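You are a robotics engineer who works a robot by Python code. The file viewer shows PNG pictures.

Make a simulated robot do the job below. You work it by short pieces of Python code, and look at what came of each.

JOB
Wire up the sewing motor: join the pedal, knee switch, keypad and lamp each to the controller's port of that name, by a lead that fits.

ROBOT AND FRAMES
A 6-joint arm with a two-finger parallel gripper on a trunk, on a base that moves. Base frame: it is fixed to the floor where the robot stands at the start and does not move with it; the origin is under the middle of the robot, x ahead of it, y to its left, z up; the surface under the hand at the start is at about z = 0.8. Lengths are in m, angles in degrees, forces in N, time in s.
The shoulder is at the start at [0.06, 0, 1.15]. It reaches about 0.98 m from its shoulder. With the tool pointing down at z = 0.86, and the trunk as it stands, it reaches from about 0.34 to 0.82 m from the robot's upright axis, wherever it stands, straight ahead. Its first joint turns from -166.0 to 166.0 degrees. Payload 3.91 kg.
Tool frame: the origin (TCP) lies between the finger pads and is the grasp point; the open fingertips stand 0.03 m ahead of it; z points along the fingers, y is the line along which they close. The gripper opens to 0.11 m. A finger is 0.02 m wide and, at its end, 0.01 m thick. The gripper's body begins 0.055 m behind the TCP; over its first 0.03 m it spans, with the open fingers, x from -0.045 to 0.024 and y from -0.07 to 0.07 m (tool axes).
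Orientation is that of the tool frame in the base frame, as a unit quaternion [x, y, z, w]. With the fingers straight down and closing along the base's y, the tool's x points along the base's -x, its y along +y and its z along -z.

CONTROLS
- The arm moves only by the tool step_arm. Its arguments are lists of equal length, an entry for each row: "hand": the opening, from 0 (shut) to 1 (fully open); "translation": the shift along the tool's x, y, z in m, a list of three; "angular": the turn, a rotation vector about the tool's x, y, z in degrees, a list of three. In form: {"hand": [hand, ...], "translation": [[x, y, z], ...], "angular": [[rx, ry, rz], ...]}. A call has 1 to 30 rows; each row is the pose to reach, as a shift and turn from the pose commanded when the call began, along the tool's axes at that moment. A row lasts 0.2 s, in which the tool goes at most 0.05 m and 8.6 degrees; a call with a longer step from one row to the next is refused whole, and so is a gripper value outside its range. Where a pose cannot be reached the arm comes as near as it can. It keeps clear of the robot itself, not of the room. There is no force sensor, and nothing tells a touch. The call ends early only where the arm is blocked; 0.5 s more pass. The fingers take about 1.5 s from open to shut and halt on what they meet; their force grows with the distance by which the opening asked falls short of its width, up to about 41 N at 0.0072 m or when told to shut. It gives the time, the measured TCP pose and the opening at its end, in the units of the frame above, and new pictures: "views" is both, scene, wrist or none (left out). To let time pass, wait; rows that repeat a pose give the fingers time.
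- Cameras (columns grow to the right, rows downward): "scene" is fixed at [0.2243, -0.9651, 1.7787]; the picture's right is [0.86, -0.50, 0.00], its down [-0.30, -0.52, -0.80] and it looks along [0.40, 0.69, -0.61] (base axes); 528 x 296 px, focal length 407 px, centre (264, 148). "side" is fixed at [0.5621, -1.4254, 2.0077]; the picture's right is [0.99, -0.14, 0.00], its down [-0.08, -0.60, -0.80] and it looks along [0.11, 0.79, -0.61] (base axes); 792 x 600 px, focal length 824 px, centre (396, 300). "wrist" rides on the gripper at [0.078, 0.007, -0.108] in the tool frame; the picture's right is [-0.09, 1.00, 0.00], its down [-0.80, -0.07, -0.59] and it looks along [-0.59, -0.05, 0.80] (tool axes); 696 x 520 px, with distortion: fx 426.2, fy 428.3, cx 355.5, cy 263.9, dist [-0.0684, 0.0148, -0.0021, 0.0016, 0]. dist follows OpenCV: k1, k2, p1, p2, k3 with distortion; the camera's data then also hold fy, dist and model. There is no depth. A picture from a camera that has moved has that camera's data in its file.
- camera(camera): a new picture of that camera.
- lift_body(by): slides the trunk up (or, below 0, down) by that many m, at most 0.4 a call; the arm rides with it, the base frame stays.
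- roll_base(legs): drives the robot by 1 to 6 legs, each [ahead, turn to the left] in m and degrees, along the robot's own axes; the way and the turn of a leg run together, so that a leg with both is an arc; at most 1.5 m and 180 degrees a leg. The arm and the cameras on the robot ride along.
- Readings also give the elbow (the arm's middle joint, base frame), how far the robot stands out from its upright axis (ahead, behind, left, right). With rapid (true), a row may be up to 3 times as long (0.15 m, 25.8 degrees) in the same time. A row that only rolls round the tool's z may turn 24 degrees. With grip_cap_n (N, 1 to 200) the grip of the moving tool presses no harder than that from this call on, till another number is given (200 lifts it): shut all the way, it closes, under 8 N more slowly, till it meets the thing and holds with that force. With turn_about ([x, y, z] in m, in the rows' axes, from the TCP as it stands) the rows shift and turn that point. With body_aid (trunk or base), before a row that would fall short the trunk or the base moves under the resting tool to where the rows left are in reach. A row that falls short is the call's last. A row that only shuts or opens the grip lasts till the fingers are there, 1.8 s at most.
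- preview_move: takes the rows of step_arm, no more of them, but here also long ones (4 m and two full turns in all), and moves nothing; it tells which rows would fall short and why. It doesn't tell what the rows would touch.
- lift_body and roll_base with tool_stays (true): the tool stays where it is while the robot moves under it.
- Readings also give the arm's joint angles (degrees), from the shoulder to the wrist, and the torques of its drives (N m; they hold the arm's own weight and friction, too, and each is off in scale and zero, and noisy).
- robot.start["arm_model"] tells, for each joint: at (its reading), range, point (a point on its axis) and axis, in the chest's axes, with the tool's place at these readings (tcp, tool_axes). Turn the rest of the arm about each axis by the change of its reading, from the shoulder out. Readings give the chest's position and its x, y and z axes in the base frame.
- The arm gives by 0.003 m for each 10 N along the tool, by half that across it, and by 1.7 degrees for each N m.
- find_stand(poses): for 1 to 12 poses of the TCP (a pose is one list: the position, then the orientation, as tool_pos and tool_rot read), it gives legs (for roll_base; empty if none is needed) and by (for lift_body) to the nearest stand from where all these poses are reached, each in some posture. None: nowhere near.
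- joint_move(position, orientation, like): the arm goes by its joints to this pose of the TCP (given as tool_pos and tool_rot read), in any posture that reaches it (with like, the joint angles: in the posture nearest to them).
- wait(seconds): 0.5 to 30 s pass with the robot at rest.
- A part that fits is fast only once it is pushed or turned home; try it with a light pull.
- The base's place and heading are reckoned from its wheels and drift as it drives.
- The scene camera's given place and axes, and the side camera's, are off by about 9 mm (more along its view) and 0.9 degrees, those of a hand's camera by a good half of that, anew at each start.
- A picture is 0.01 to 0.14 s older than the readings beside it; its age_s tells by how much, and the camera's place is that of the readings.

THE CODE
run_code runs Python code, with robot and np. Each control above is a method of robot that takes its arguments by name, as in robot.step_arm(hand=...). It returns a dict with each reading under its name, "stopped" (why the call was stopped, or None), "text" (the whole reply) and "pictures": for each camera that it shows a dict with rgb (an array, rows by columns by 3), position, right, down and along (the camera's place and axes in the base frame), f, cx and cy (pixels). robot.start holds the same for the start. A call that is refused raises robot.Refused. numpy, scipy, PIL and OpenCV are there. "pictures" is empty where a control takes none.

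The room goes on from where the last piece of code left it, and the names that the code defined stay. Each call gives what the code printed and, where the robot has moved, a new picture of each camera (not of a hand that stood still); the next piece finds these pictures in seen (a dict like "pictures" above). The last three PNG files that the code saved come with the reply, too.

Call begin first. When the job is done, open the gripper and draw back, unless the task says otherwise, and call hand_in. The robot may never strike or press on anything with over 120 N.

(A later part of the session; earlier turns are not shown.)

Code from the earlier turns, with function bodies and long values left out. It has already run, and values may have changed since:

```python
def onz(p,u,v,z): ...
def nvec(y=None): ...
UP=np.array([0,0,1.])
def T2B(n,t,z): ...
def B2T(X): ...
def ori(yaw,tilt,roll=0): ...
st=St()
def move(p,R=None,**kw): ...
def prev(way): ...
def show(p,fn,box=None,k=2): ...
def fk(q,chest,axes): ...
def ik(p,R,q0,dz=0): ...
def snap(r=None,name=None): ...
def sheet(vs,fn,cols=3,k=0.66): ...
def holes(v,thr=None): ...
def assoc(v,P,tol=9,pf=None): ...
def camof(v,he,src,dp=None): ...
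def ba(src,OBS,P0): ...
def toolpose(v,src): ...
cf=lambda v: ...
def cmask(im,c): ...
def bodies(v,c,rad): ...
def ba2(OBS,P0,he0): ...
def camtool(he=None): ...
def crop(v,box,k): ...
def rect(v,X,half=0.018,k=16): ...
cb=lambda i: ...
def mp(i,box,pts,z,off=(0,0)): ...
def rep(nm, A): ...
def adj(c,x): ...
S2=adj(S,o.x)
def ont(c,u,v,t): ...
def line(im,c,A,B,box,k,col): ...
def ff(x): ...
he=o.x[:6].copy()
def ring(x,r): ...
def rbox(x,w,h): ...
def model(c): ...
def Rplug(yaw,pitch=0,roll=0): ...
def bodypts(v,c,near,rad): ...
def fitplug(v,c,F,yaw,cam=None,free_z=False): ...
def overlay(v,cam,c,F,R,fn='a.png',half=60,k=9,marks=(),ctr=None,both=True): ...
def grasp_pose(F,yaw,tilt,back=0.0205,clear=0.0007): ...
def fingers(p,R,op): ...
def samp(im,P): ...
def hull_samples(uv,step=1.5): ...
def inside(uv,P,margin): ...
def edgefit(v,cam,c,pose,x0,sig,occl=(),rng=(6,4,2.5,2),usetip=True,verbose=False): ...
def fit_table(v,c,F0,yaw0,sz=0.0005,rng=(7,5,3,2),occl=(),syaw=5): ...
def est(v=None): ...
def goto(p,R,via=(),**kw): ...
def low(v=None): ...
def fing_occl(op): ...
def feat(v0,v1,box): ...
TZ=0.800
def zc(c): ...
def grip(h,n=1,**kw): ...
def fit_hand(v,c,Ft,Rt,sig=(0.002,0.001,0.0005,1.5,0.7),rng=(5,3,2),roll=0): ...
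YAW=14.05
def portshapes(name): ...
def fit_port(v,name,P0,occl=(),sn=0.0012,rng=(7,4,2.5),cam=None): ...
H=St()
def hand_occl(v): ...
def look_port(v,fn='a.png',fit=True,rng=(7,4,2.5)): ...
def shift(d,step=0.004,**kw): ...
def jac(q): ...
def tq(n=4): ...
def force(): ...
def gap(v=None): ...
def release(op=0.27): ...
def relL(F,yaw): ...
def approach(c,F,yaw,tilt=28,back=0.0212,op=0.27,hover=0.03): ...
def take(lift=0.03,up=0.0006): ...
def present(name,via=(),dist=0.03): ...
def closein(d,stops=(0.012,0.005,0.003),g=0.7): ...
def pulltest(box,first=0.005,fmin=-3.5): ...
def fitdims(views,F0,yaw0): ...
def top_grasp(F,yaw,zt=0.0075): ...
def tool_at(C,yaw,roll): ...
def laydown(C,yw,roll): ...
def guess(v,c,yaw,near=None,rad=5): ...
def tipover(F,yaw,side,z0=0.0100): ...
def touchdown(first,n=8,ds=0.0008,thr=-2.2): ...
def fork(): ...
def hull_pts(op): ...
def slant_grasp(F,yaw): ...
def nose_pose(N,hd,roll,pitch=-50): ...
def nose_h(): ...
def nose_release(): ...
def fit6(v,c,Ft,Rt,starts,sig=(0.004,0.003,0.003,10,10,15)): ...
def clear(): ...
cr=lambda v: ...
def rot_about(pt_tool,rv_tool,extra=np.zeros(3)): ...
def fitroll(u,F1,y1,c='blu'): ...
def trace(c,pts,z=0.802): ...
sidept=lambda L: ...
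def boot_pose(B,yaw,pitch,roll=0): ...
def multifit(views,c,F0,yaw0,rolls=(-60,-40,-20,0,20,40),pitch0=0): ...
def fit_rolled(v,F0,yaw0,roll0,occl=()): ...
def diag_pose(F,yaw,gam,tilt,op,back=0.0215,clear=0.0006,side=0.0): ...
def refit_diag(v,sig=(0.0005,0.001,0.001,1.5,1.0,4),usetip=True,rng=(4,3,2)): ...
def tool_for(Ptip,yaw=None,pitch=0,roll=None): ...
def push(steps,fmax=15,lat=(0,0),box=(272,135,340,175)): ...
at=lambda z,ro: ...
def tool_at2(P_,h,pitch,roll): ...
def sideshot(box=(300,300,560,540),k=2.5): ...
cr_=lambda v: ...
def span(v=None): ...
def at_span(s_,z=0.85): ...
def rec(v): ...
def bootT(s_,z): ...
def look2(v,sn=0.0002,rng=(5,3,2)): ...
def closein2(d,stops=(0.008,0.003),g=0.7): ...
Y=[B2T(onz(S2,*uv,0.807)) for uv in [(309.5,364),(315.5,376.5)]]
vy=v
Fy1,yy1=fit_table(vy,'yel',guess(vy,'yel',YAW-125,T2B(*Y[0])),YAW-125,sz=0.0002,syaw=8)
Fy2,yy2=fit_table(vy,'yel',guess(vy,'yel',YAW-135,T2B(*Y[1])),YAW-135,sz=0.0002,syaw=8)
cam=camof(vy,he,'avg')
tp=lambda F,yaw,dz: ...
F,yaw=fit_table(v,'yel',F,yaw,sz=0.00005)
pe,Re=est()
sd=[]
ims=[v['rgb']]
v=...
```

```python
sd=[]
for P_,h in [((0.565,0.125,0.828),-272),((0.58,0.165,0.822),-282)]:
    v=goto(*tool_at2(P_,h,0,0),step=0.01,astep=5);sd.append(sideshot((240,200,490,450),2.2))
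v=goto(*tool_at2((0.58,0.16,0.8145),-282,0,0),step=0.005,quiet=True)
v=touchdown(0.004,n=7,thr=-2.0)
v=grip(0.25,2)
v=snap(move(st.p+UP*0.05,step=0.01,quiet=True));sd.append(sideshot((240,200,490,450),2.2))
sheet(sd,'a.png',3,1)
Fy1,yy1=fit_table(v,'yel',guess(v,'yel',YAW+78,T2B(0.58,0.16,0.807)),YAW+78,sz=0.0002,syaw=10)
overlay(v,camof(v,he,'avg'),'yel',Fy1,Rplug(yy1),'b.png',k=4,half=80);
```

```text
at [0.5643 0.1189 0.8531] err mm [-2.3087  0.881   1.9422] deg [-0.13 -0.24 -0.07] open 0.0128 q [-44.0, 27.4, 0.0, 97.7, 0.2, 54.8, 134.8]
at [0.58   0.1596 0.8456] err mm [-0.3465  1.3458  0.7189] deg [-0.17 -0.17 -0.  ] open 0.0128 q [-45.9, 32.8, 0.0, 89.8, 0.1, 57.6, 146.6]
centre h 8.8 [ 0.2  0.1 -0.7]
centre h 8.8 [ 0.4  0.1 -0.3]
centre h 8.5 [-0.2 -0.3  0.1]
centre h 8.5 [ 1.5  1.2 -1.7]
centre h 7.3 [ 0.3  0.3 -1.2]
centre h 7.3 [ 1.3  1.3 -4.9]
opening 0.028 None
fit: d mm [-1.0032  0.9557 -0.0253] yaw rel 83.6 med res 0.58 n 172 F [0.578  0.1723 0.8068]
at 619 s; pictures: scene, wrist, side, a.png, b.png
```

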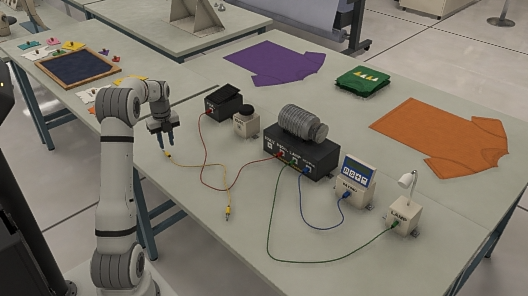

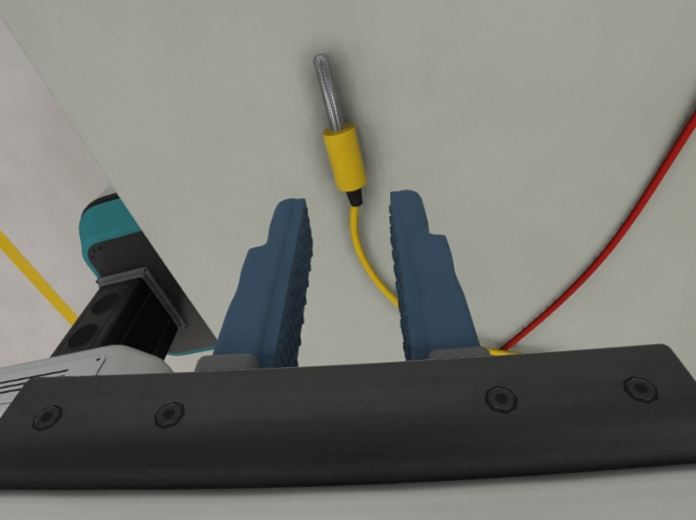

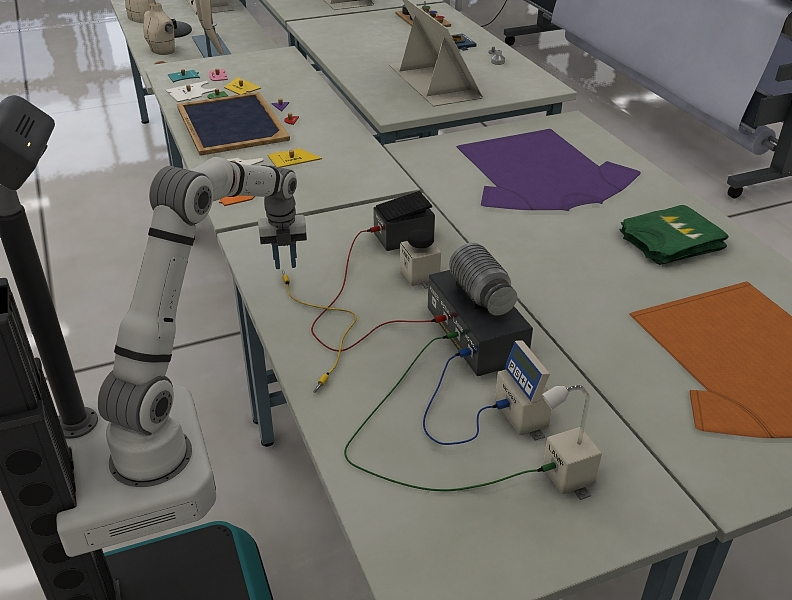

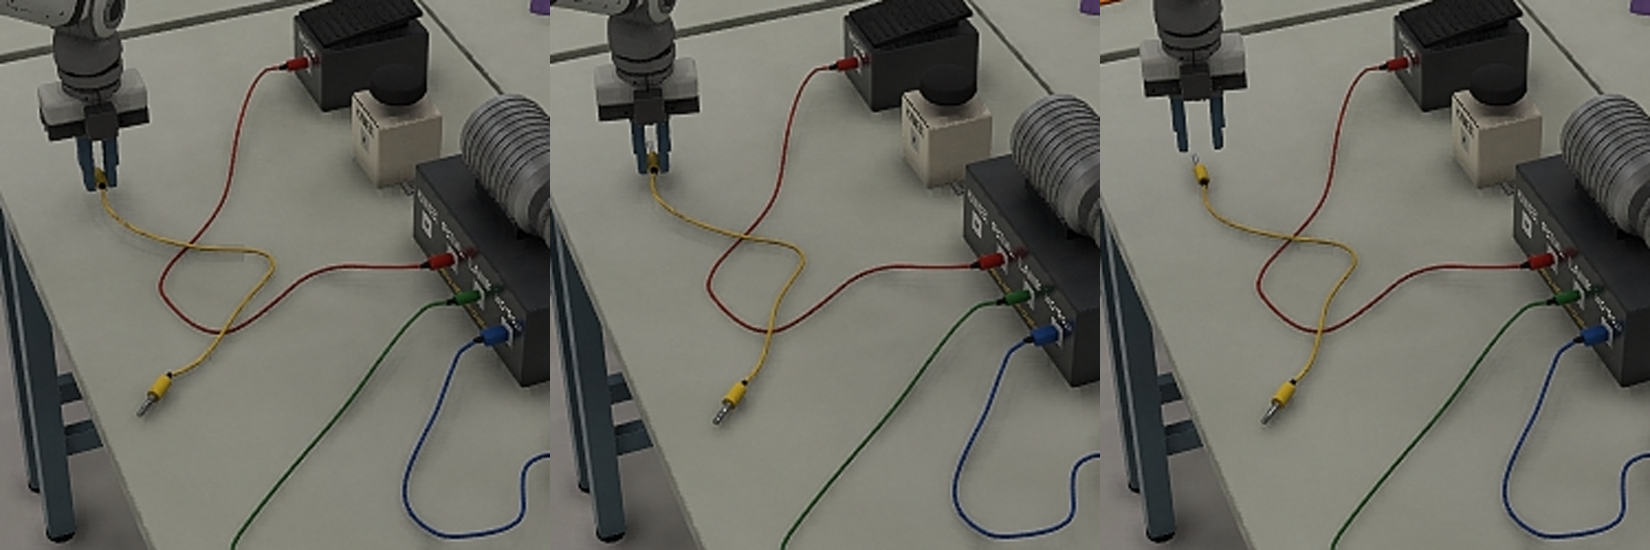

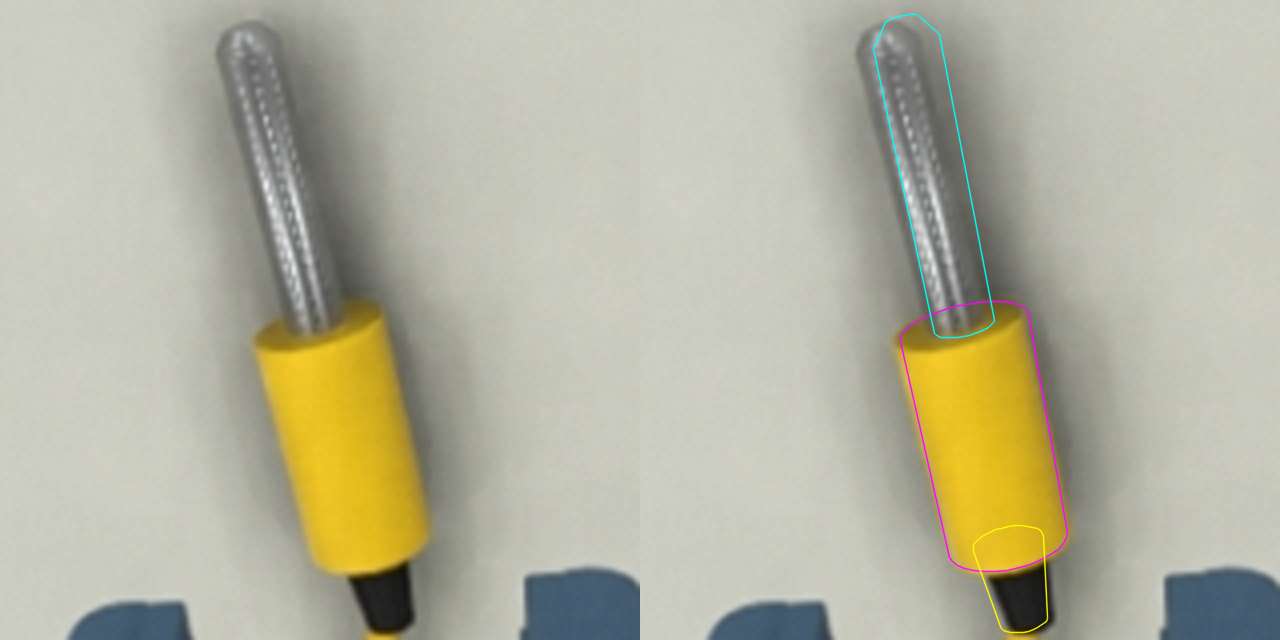

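```python
yw=YAW+86
p,R=grasp_pose(Fy1,yw,28,0.0212)
pe,Re=est()
v=goto(p+UP*0.06,R,via=[(pe+UP*0.02,ori(YAW-40,0)),(pe+UP*0.02,ori(YAW+30,0)),(p+UP*0.07,ori(yw,10))],hand=0.25,step=0.03,astep=7.5)
F,yaw=fit_table(v,'yel',Fy1,yw,sz=0.0002,syaw=8)
F,yaw=approach('yel',F,yaw,tilt=28,op=0.25)
```

```text
at [0.577  0.1448 0.8904] err mm [-1.2728 -0.1064 -0.6363] deg [-0.13 -0.12  0.17] open 0.028 q [-37.8, 21.4, 0.0, 104.9, 33.9, 39.6, -73.2]
fit: d mm [0.2584 1.1639 0.0025] yaw rel 86.0 med res 0.19 n 128 F [0.5782 0.1735 0.8068]
fit: d mm [-1.0873  0.0538 -1.342 ] yaw rel 86.0 med res 0.13 n 124 F [0.5772 0.1735 0.8054]
fit: d mm [1.9618 0.2175 0.9636] yaw rel 86.1 med res 0.16 n 129 F [0.5791 0.1737 0.8064]
fit: d mm [-2.1882 -1.1767 -1.4056] yaw rel 86.0 med res 0.11 n 124 F [0.5769 0.1725 0.805 ]
behind,lat,low [19.7075  0.7804  3.8941]
low 1.0 f [ 0.1  0.4 -0.3]
low 0.3 f [-0.7  0.1  0.2]
low 0.3 f [ 0.7  1.1 -4.4]
fit: d mm [ 0.9121  0.8539 -0.9238] yaw rel 86.2 med res 0.16 n 121 F [0.5778 0.1734 0.8061]
behind,lat,low [21.6209 -0.9181  0.2554]
at 630 s; pictures: scene, wrist, side, a.png
```

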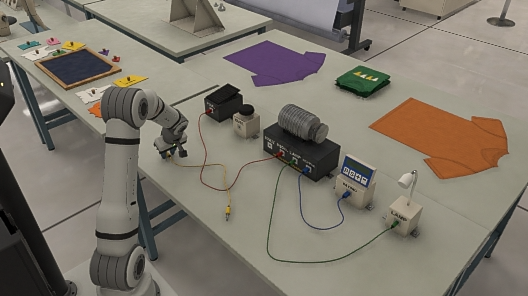

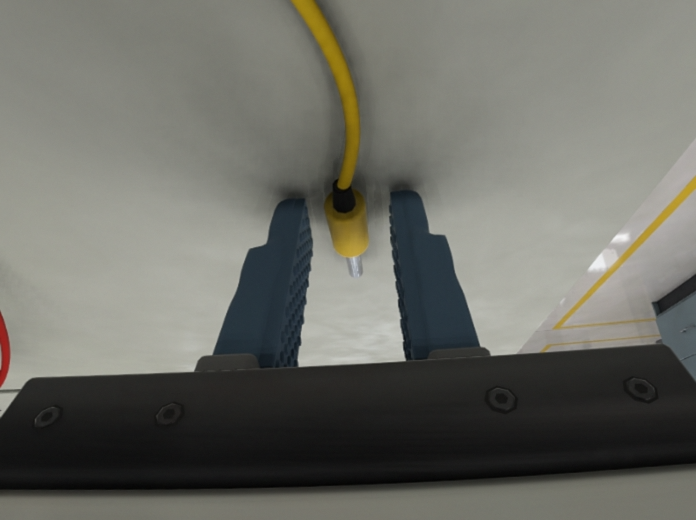

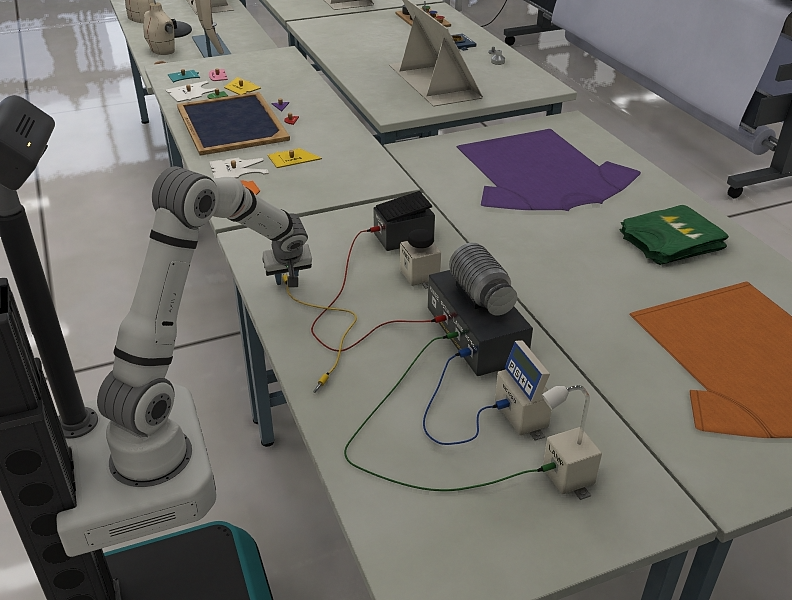

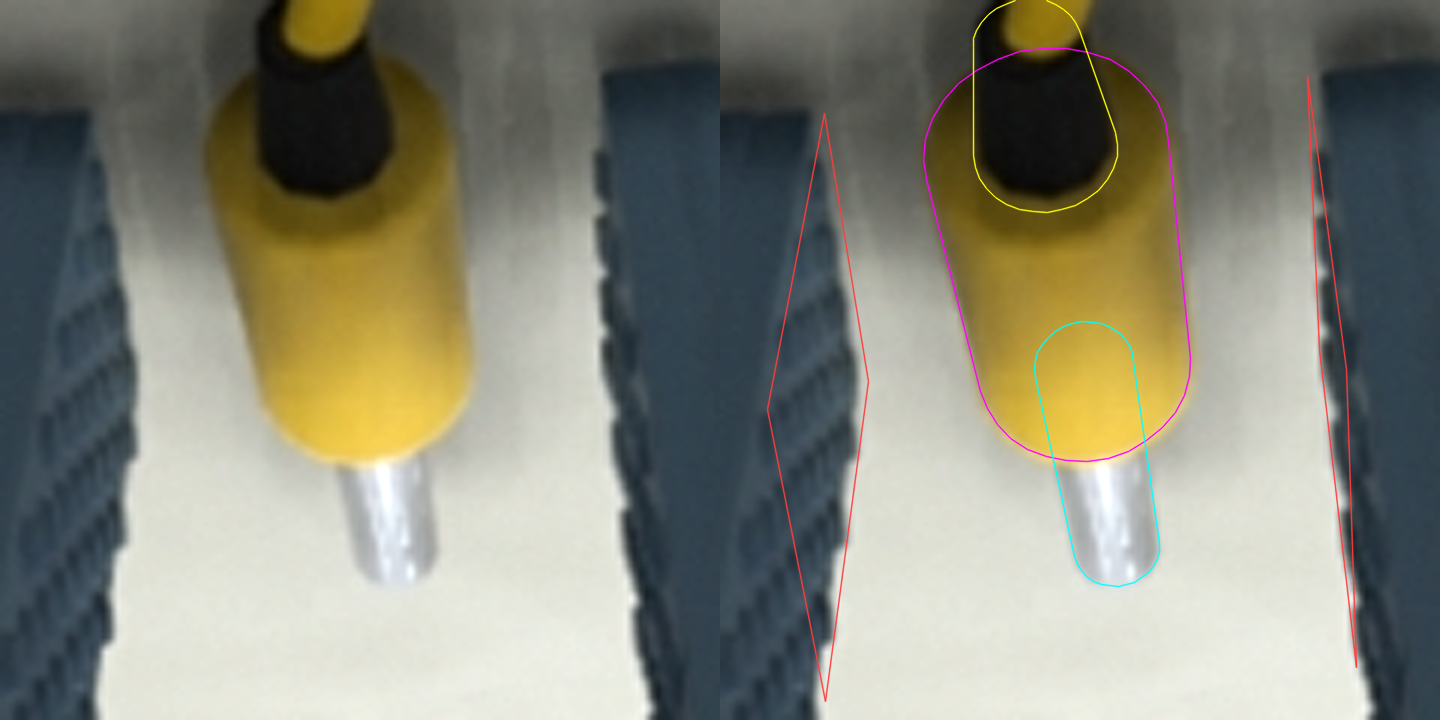

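```python
take(lift=0.035);H.roll=0
Pp,d=present('KNEE',via=[(T2B(0.645,0.17,0.862),YAW+52),(T2B(0.715,0.115,0.867),YAW+20),(T2B(0.77,0.072,0.86),YAW+3)])
```

```text
opening 0.0122 None
opening 0.0123 None
in hand: d mm [ 0.1483 -0.086   0.0412] yaw,pitch [-0.1 -0. ] res 0.15 n 49
Ft [-12.7012  -0.086   34.9916]
at [0.7773 0.0656 0.8699] err mm [-0.3778 -0.5549  1.8423] deg [ 0.08 -0.22 -0.17] open 0.0123 q [-32.8, 35.6, 0.0, 84.7, -23.7, 37.7, 47.9]
port [0.863  0.0631 0.8455] res 0.15 119 | port-tip (ahead,left,up) mm [28.01 -2.   -0.52] ang [-0.4 -0.1  0.1] tq [-0.05, -27.28, 0.2, -10.27, -0.56, -0.51, 0.24]
at 640 s; pictures: scene, wrist, side, b.png, a.png
```

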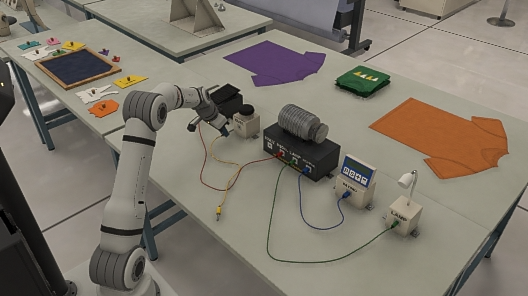

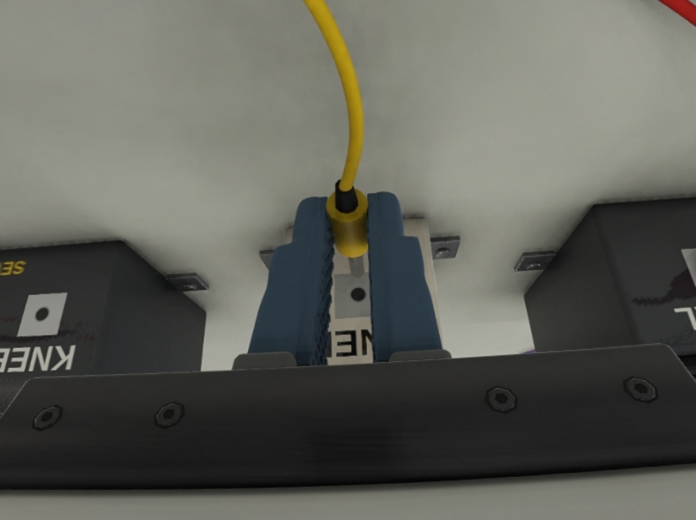

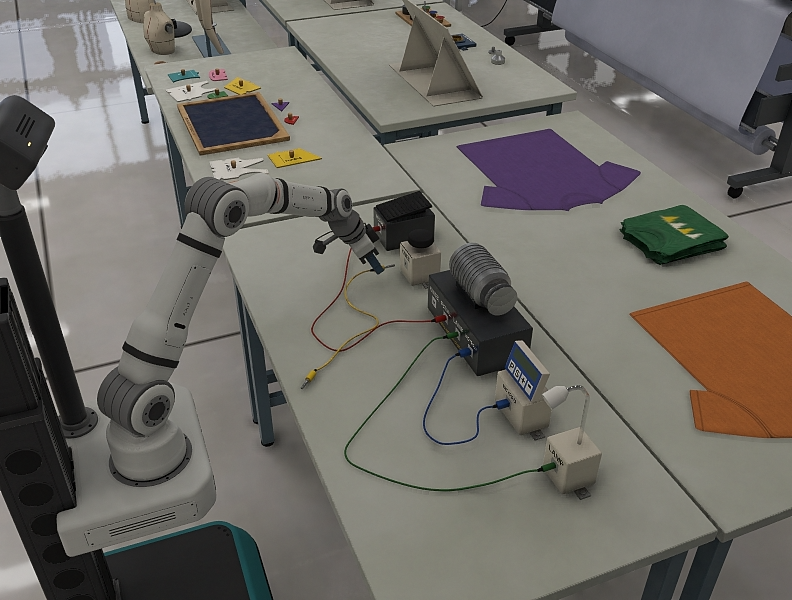

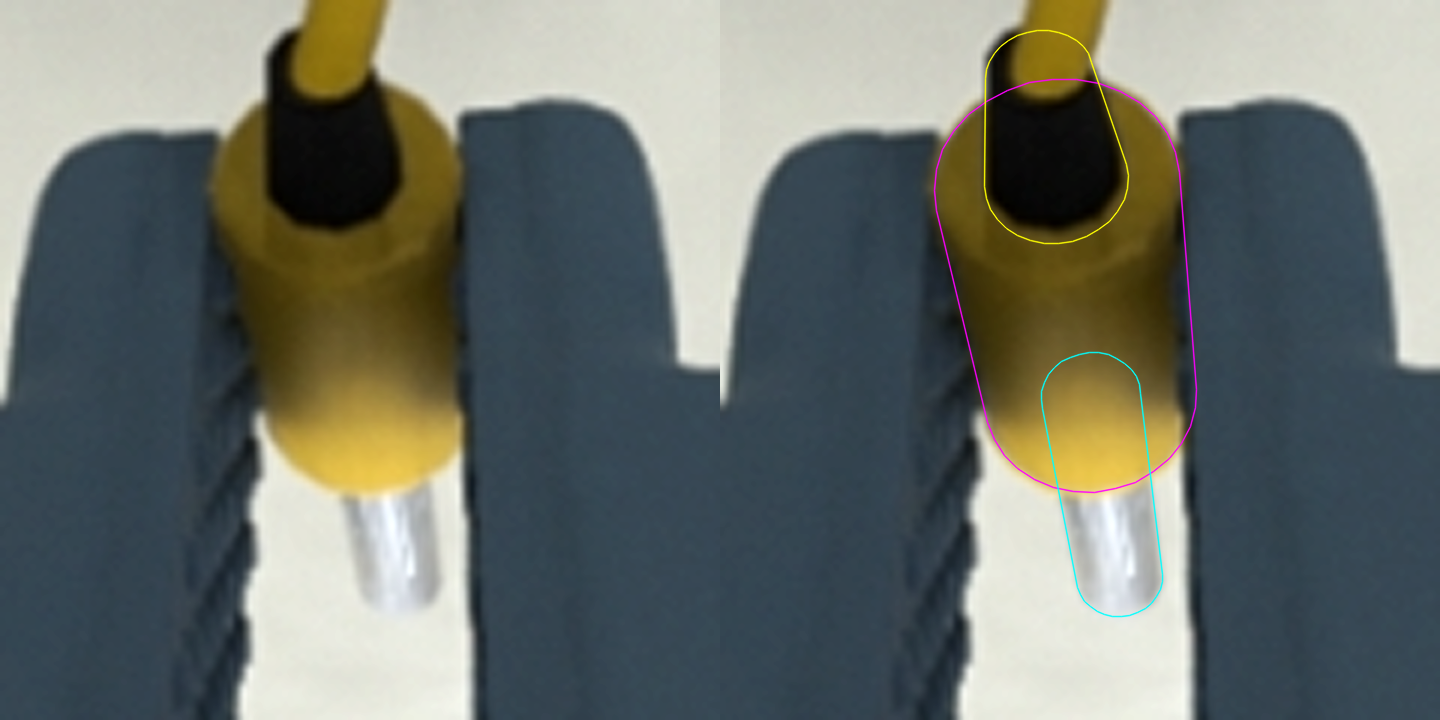

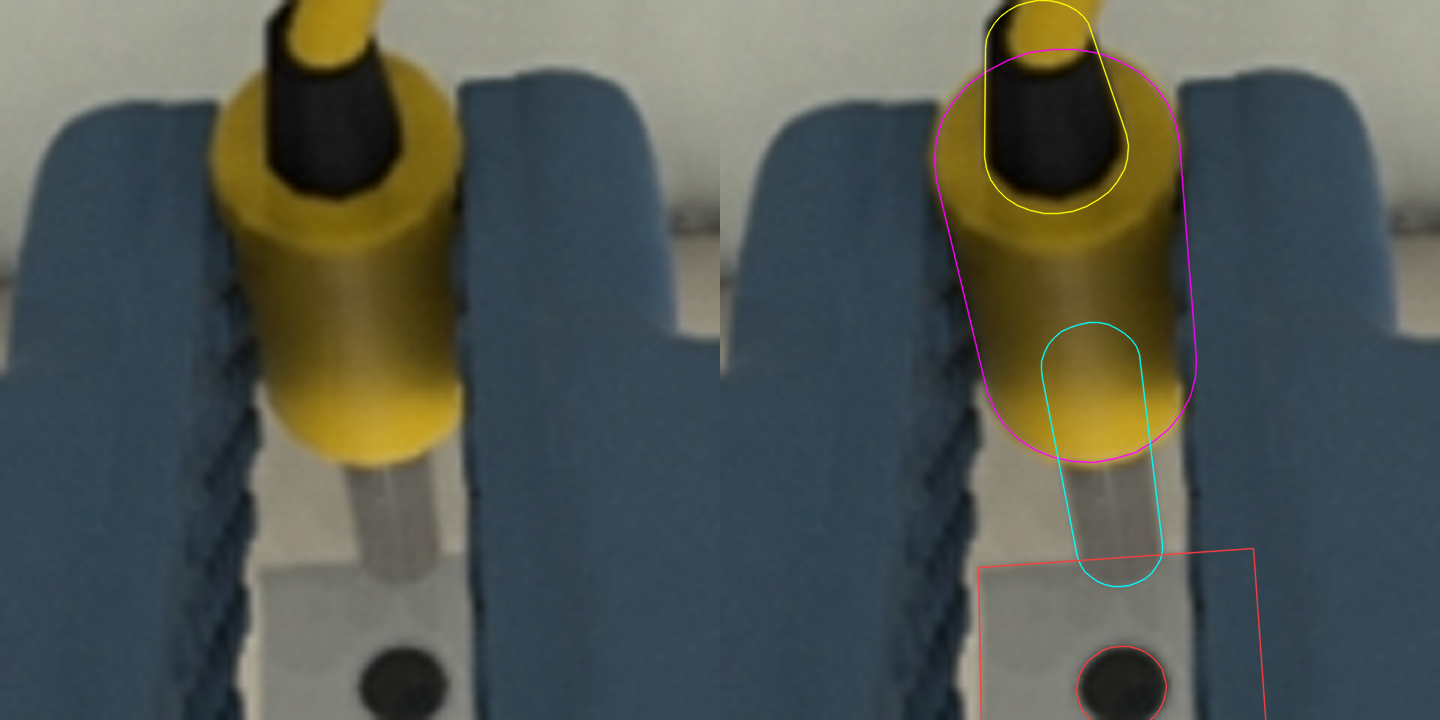

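```python
H.P=Pp.copy()
d=closein2(d,stops=(0.015,0.008,0.003))
assert np.abs(d[1:]).max()<0.0015
v=push([0.002,0.002,0.002,0.003,0.003,0.003],fmax=7,lat=(d[1]*0.7,d[2]*0.7),box=(430,185,490,240))
```

```text
fit 0.2 133
port [0.8629 0.0638 0.8457] res 0 0 | port-tip (ahead,left,up) mm [16.89 -0.19  0.48] ang [-0.3 -0.   0.1] tq [0.22, -27.63, 0.23, -10.8, -0.54, -0.49, 0.21]
fit 0.18 92
port [0.8629 0.0635 0.8452] res 0 0 | port-tip (ahead,left,up) mm [ 7.03 -0.78  0.72] ang [-0.3 -0.   0.1] tq [0.34, -28.59, 0.29, -10.55, -0.41, -0.54, 0.14]
fit 0.24 88
port [0.8629 0.064  0.8453] res 0 0 | port-tip (ahead,left,up) mm [ 4.11  0.69 -0.55] ang [-0.2 -0.1  0.2] tq [0.32, -27.99, 0.29, -10.66, -0.52, -0.5, 0.25]
cmd in 2.0 gap [1.8 1.  0.3] force [-0.3  0.   0.4] open 0.0123 px [-0.18 -1.61]
cmd in 4.0 gap [0.8 0.2 0.5] force [0.3 0.4 0.3] open 0.0123 px [-0.76 -1.53]
cmd in 6.0 gap [-2.5 -0.5  1. ] force [-1.8 -0.6  1.5] open 0.0123 px [-0.31 -3.37]
cmd in 9.0 gap [-5.1 -0.   1.1] force [ 0.7 -0.1  0.5] open 0.0123 px [ 1.14 -7.  ]
cmd in 12.0 gap [-8.6  0.5  0.6] force [-0.3 -0.4  0.2] open 0.0123 px [  2.16 -10.41]
cmd in 15.0 gap [-11.7   0.1   0.5] force [ 1.1 -0.4  0.2] open 0.0123 px [  2.51 -12.97]
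at 647 s; pictures: scene, wrist, side, b.png, a.png
```

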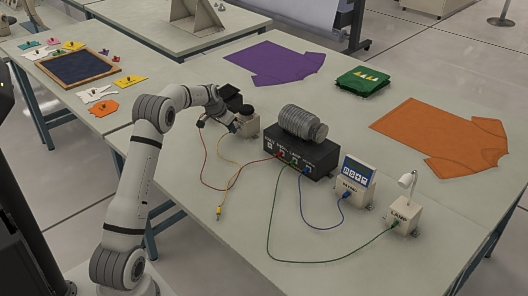

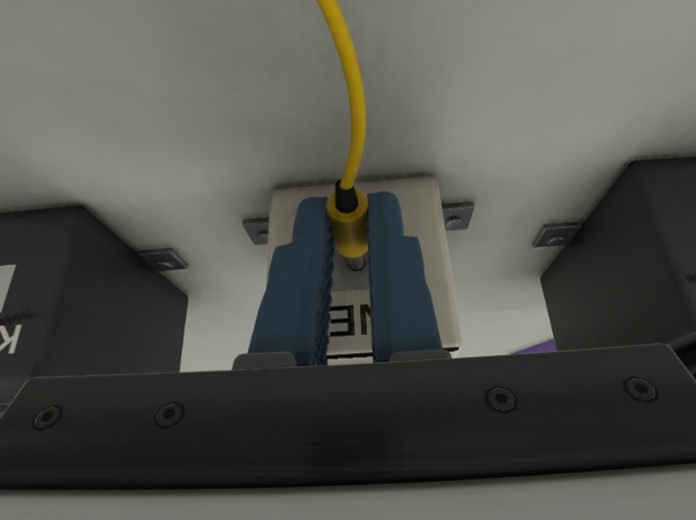

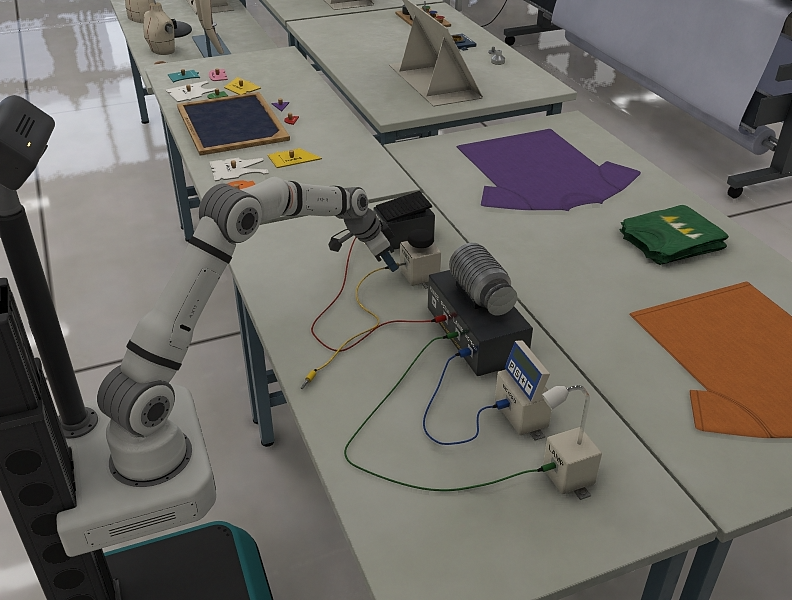

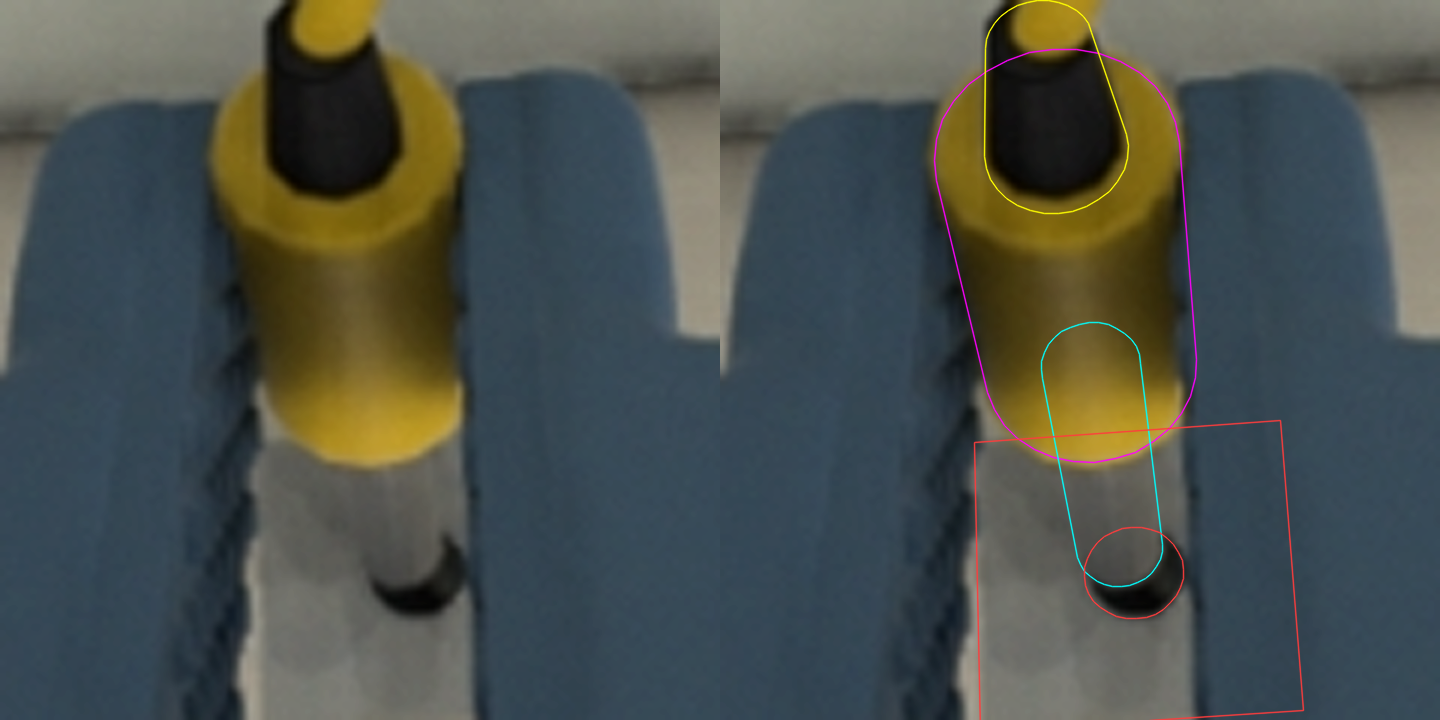

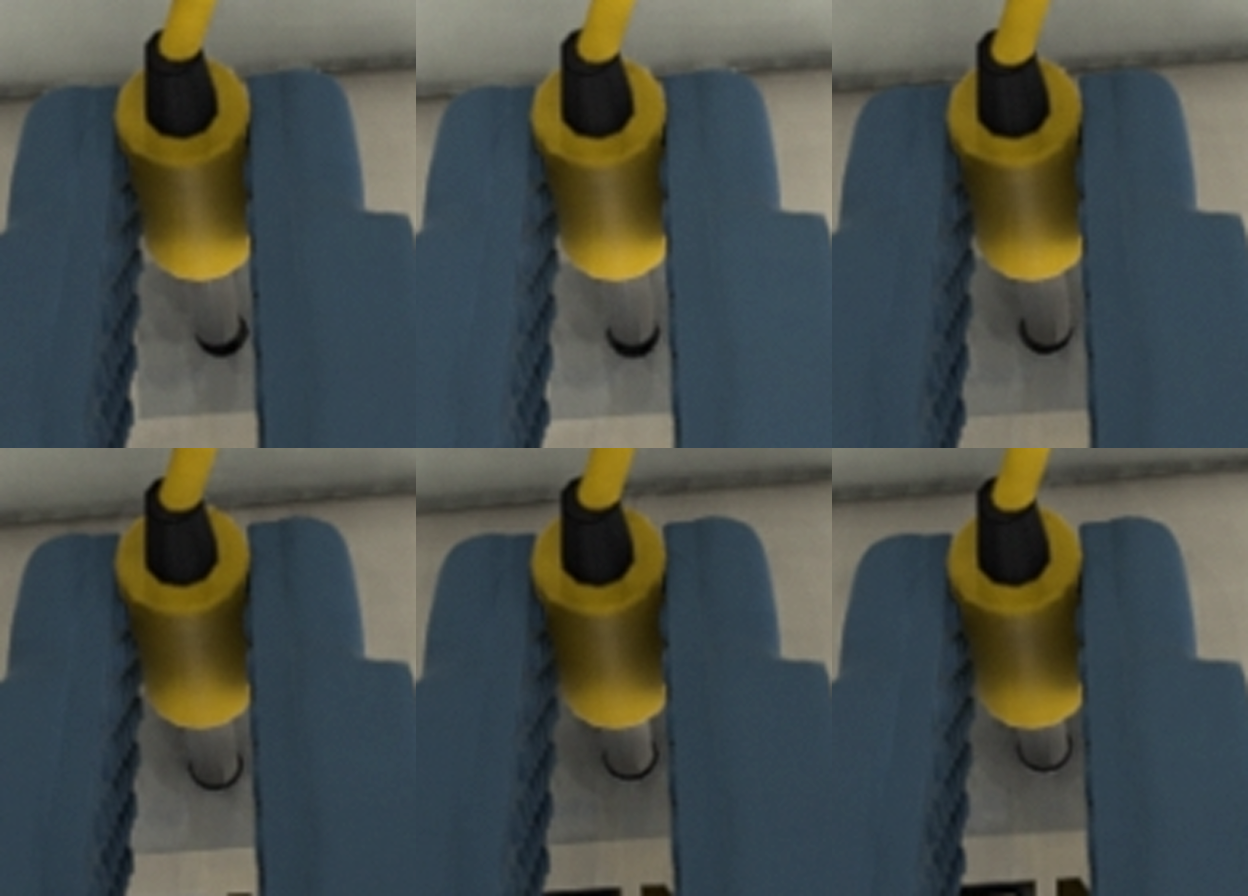

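```python
v=push([0.004,0.004,0.003,0.003,0.002,0.002,0.002,0.0015,0.0015,0.0015,0.001,0.001,0.001,0.001,0.001],fmax=19,box=H.box)
```

```text
cmd in 19.0 gap [-13.7  -0.1   1.1] force [2.  0.  1.1] open 0.0123 px [ 0.96 -3.08]
cmd in 23.0 gap [-18.2  -0.1   0.9] force [3.  1.1 0.9] open 0.0123 px [ 2.31 -7.5 ]
cmd in 26.0 gap [-19.2   0.5   1. ] force [7.2 0.7 1.5] open 0.0123 px [ 2.8  -8.91]
cmd in 29.0 gap [-23.4   1.    0.4] force [8.3 0.7 2. ] open 0.0123 px [  4.2  -10.89]
cmd in 31.0 gap [-23.8   0.8   2. ] force [7.7 0.5 2.4] open 0.0123 px [  4.71 -12.9 ]
cmd in 33.0 gap [-25.3  -0.4   1.2] force [9.1 1.2 2.5] open 0.0123 px [  5.28 -14.79]
cmd in 35.0 gap [-27.5   0.9   1.3] force [ 8.6 -0.   1.9] open 0.0123 px [  6.01 -17.5 ]
cmd in 36.5 gap [-30.    0.4   1.3] force [6.9 0.4 2.1] open 0.0123 px [  6.53 -19.18]
cmd in 38.0 gap [-31.2  -0.9   0.7] force [7.3 0.7 2.1] open 0.0123 px [  7.05 -20.62]
cmd in 39.5 gap [-31.   -0.3   1.4] force [12.7  0.8  2.7] open 0.0123 px [  7.07 -21.09]
cmd in 40.5 gap [-31.   -0.2   1.6] force [14.8  2.6  2.9] open 0.0123 px [  7.11 -20.72]
cmd in 41.5 gap [-30.9  -0.4   1.4] force [18.1  3.   3.2] open 0.0123 px [  7.25 -20.48]
cmd in 42.5 gap [-30.6   0.1   1.2] force [20.2  5.   3.3] open 0.0123 px [  7.32 -20.09]
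at 654 s; pictures: scene, wrist, side
```

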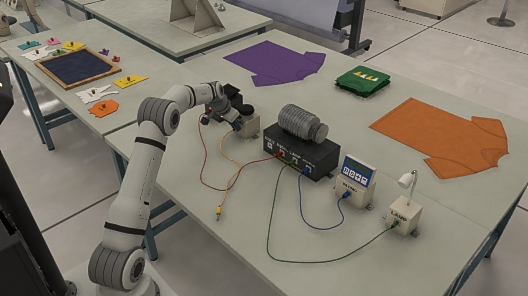

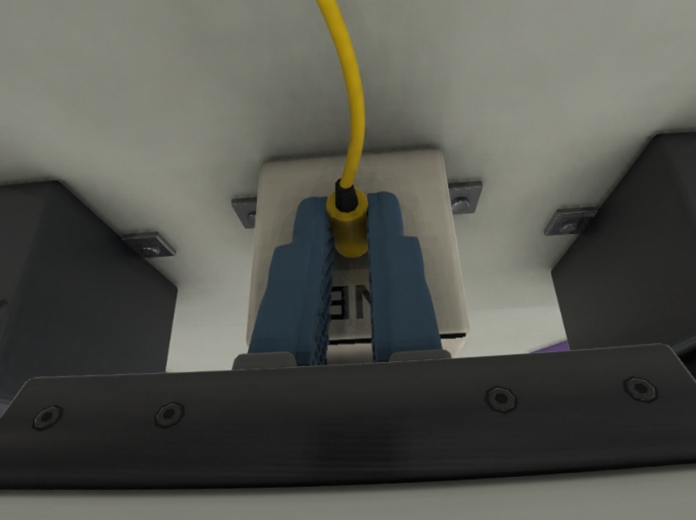

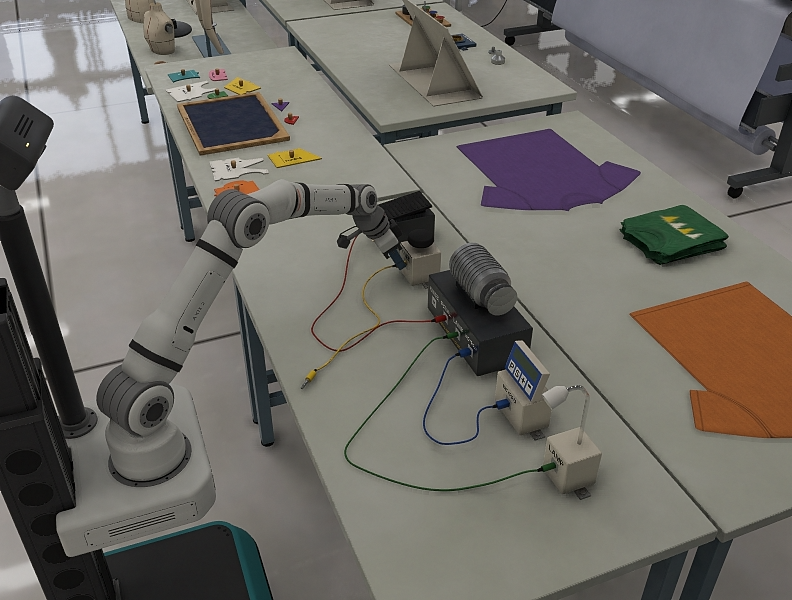

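```python
ok=pulltest(H.box,fmin=-3.5)
assert ok
v1,v2=release();sheet([v1,v2],'b.png',2,1)
C=onz(S2,312.5,375,0.807);print(B2T(C));yw=YAW-135
p,R=grasp_pose(C+nvec(yw)*0.0125,yw,28,0.0212)
q,c=ik(p,R,[-10,10,0,120,-20,70,150]);print(q.round(1),c)
v=goto(p+UP*0.07,R,via=[(T2B(0.70,0.0,0.96),ori(YAW-15,20)),(T2B(0.60,-0.13,0.95),ori(YAW-75,10))],hand=0.25,step=0.03,astep=7)
F0=guess(v,'yel',yw,C);print(B2T(F0))
F,yaw=fit_table(v,'yel',F0,yw,sz=0.0002,syaw=10)
overlay(v,camof(v,he,'avg'),'yel',F,Rplug(yaw),k=5);
```

```text
cmd 37.5 gap [-30.9  -0.5   1.2] f [8.2 2.3 2.6] px [ 0.02 -0.04]
cmd 36.5 gap [-30.5  -0.2   1.3] f [3.7 1.3 4.3] px [-0.03 -0.58]
cmd 35.5 gap [-30.7  -0.4   1.2] f [ 2.2 -0.6  3.7] px [-0.03 -0.82]
cmd 34.5 gap [-30.6   0.3   0.9] f [-1.7 -1.   6.7] px [-0.2 -1.3]
cmd 33.5 gap [-30.6   0.3   1. ] f [-3.3  0.3  6.2] px [-0.22 -1.17]
cmd 32.5 gap [-30.6   0.4   0.8] f [-3.9 -1.8  5.6] px [-0.21 -1.6 ]
held | then f [ 0.9 -1.2  4.6] [-0.28 -1.67]
opening 0.03 None
[ 0.5321 -0.2087  0.807 ]
[-16.3  21.4   0.  116.3 -14.6  67.7 158.8] 8.33561763900112e-15
at [ 0.5425 -0.1955  0.9038] err mm [-2.0721  0.8805  1.4264] deg [-0.1  -0.23  0.09] open 0.0269 q [-16.7, 15.0, 0.0, 112.0, -13.7, 78.0, 156.4]
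[ 0.5165 -0.2206  0.8068]
fit: d mm [ 1.4043  1.3964 -0.0797] yaw rel -135.1 med res 0.29 n 132 F [ 0.5179 -0.2192  0.8067]
at 667 s; pictures: scene, wrist, side, b.png, a.png
```

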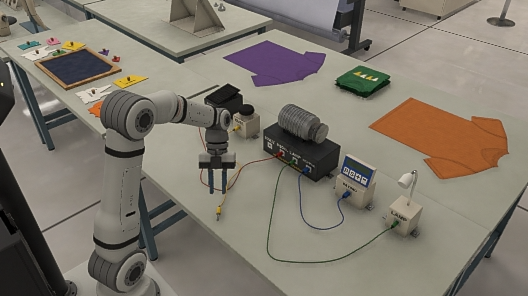

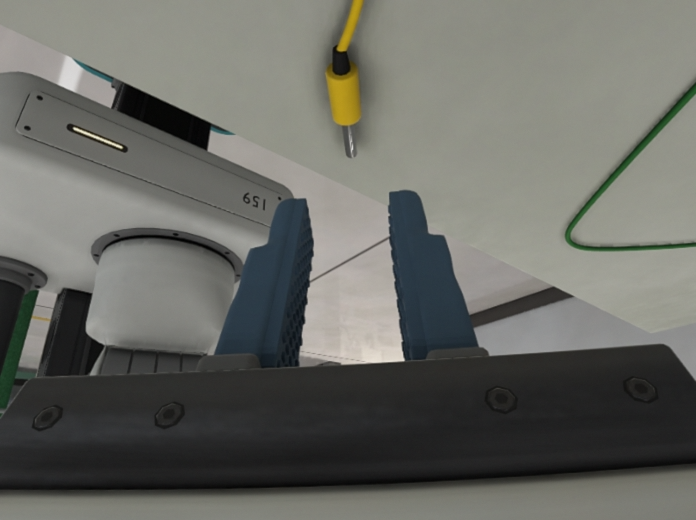

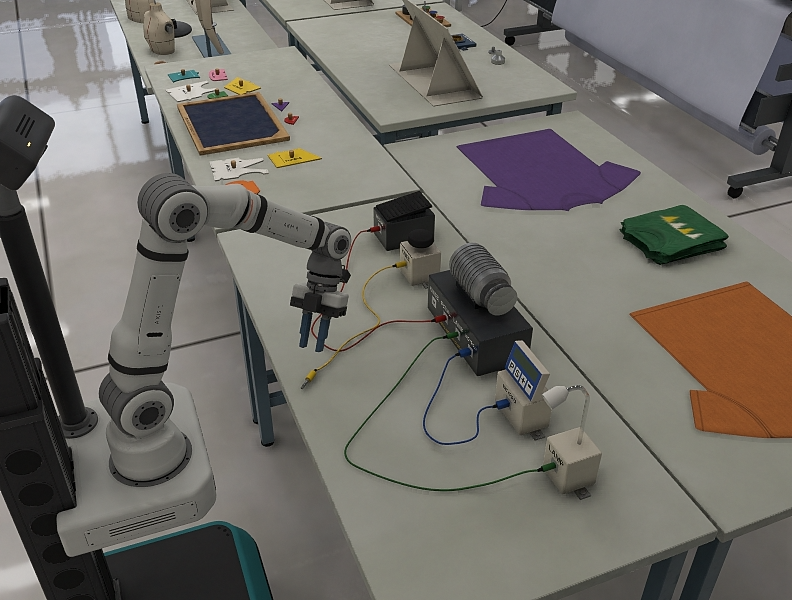

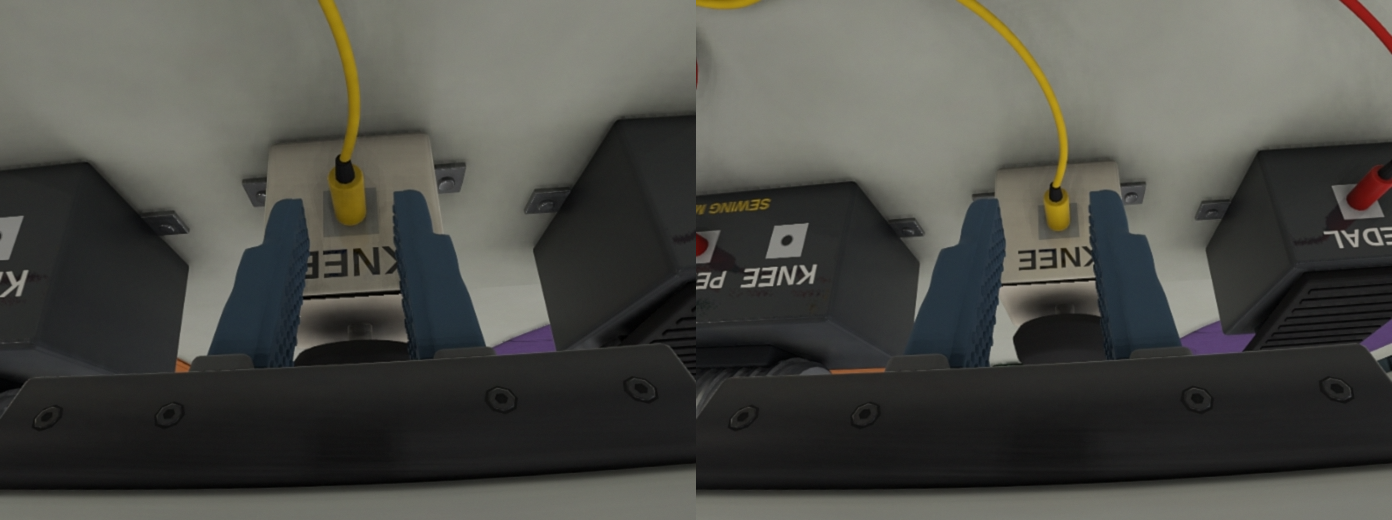

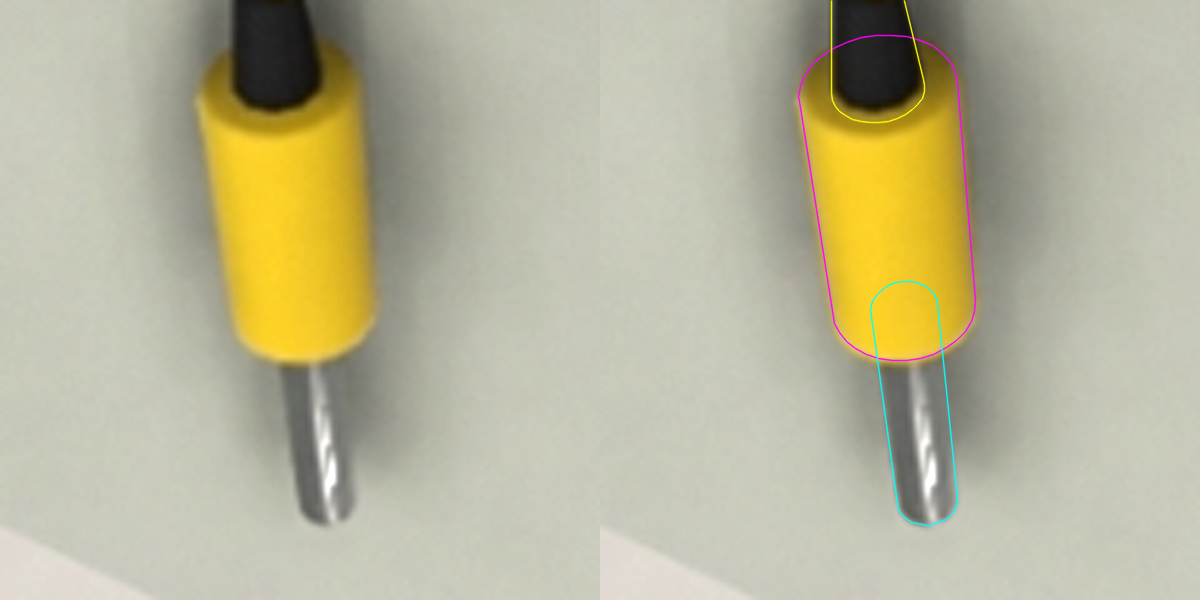

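```python
F[2]=zc('yel')
F,yaw=approach('yel',F,yaw,tilt=28,op=0.25)
```

```text
fit: d mm [-0.0986 -2.2318 -1.2563] yaw rel -135.4 med res 0.17 n 132 F [ 0.5178 -0.2215  0.8055]
fit: d mm [-1.6942 -0.2394  0.067 ] yaw rel -135.3 med res 0.22 n 131 F [ 0.5161 -0.2217  0.8056]
fit: d mm [0.8375 0.0538 0.0333] yaw rel -135.2 med res 0.18 n 126 F [ 0.517  -0.2216  0.8056]
behind,lat,low [20.4377 -0.9994  2.5384]
low 1.7 f [-0.6  0.9 -0.8]
low 1.6 f [ 0.1  0.7 -0.9]
low 0.2 f [ 1.6 -1.3 -4.3]
fit: d mm [ 0.3893  1.0393 -0.8846] yaw rel -135.2 med res 0.18 n 126 F [ 0.5174 -0.2206  0.8061]
behind,lat,low [19.9916 -0.1896  0.1998]
at 672 s; pictures: scene, wrist, side, a.png
```

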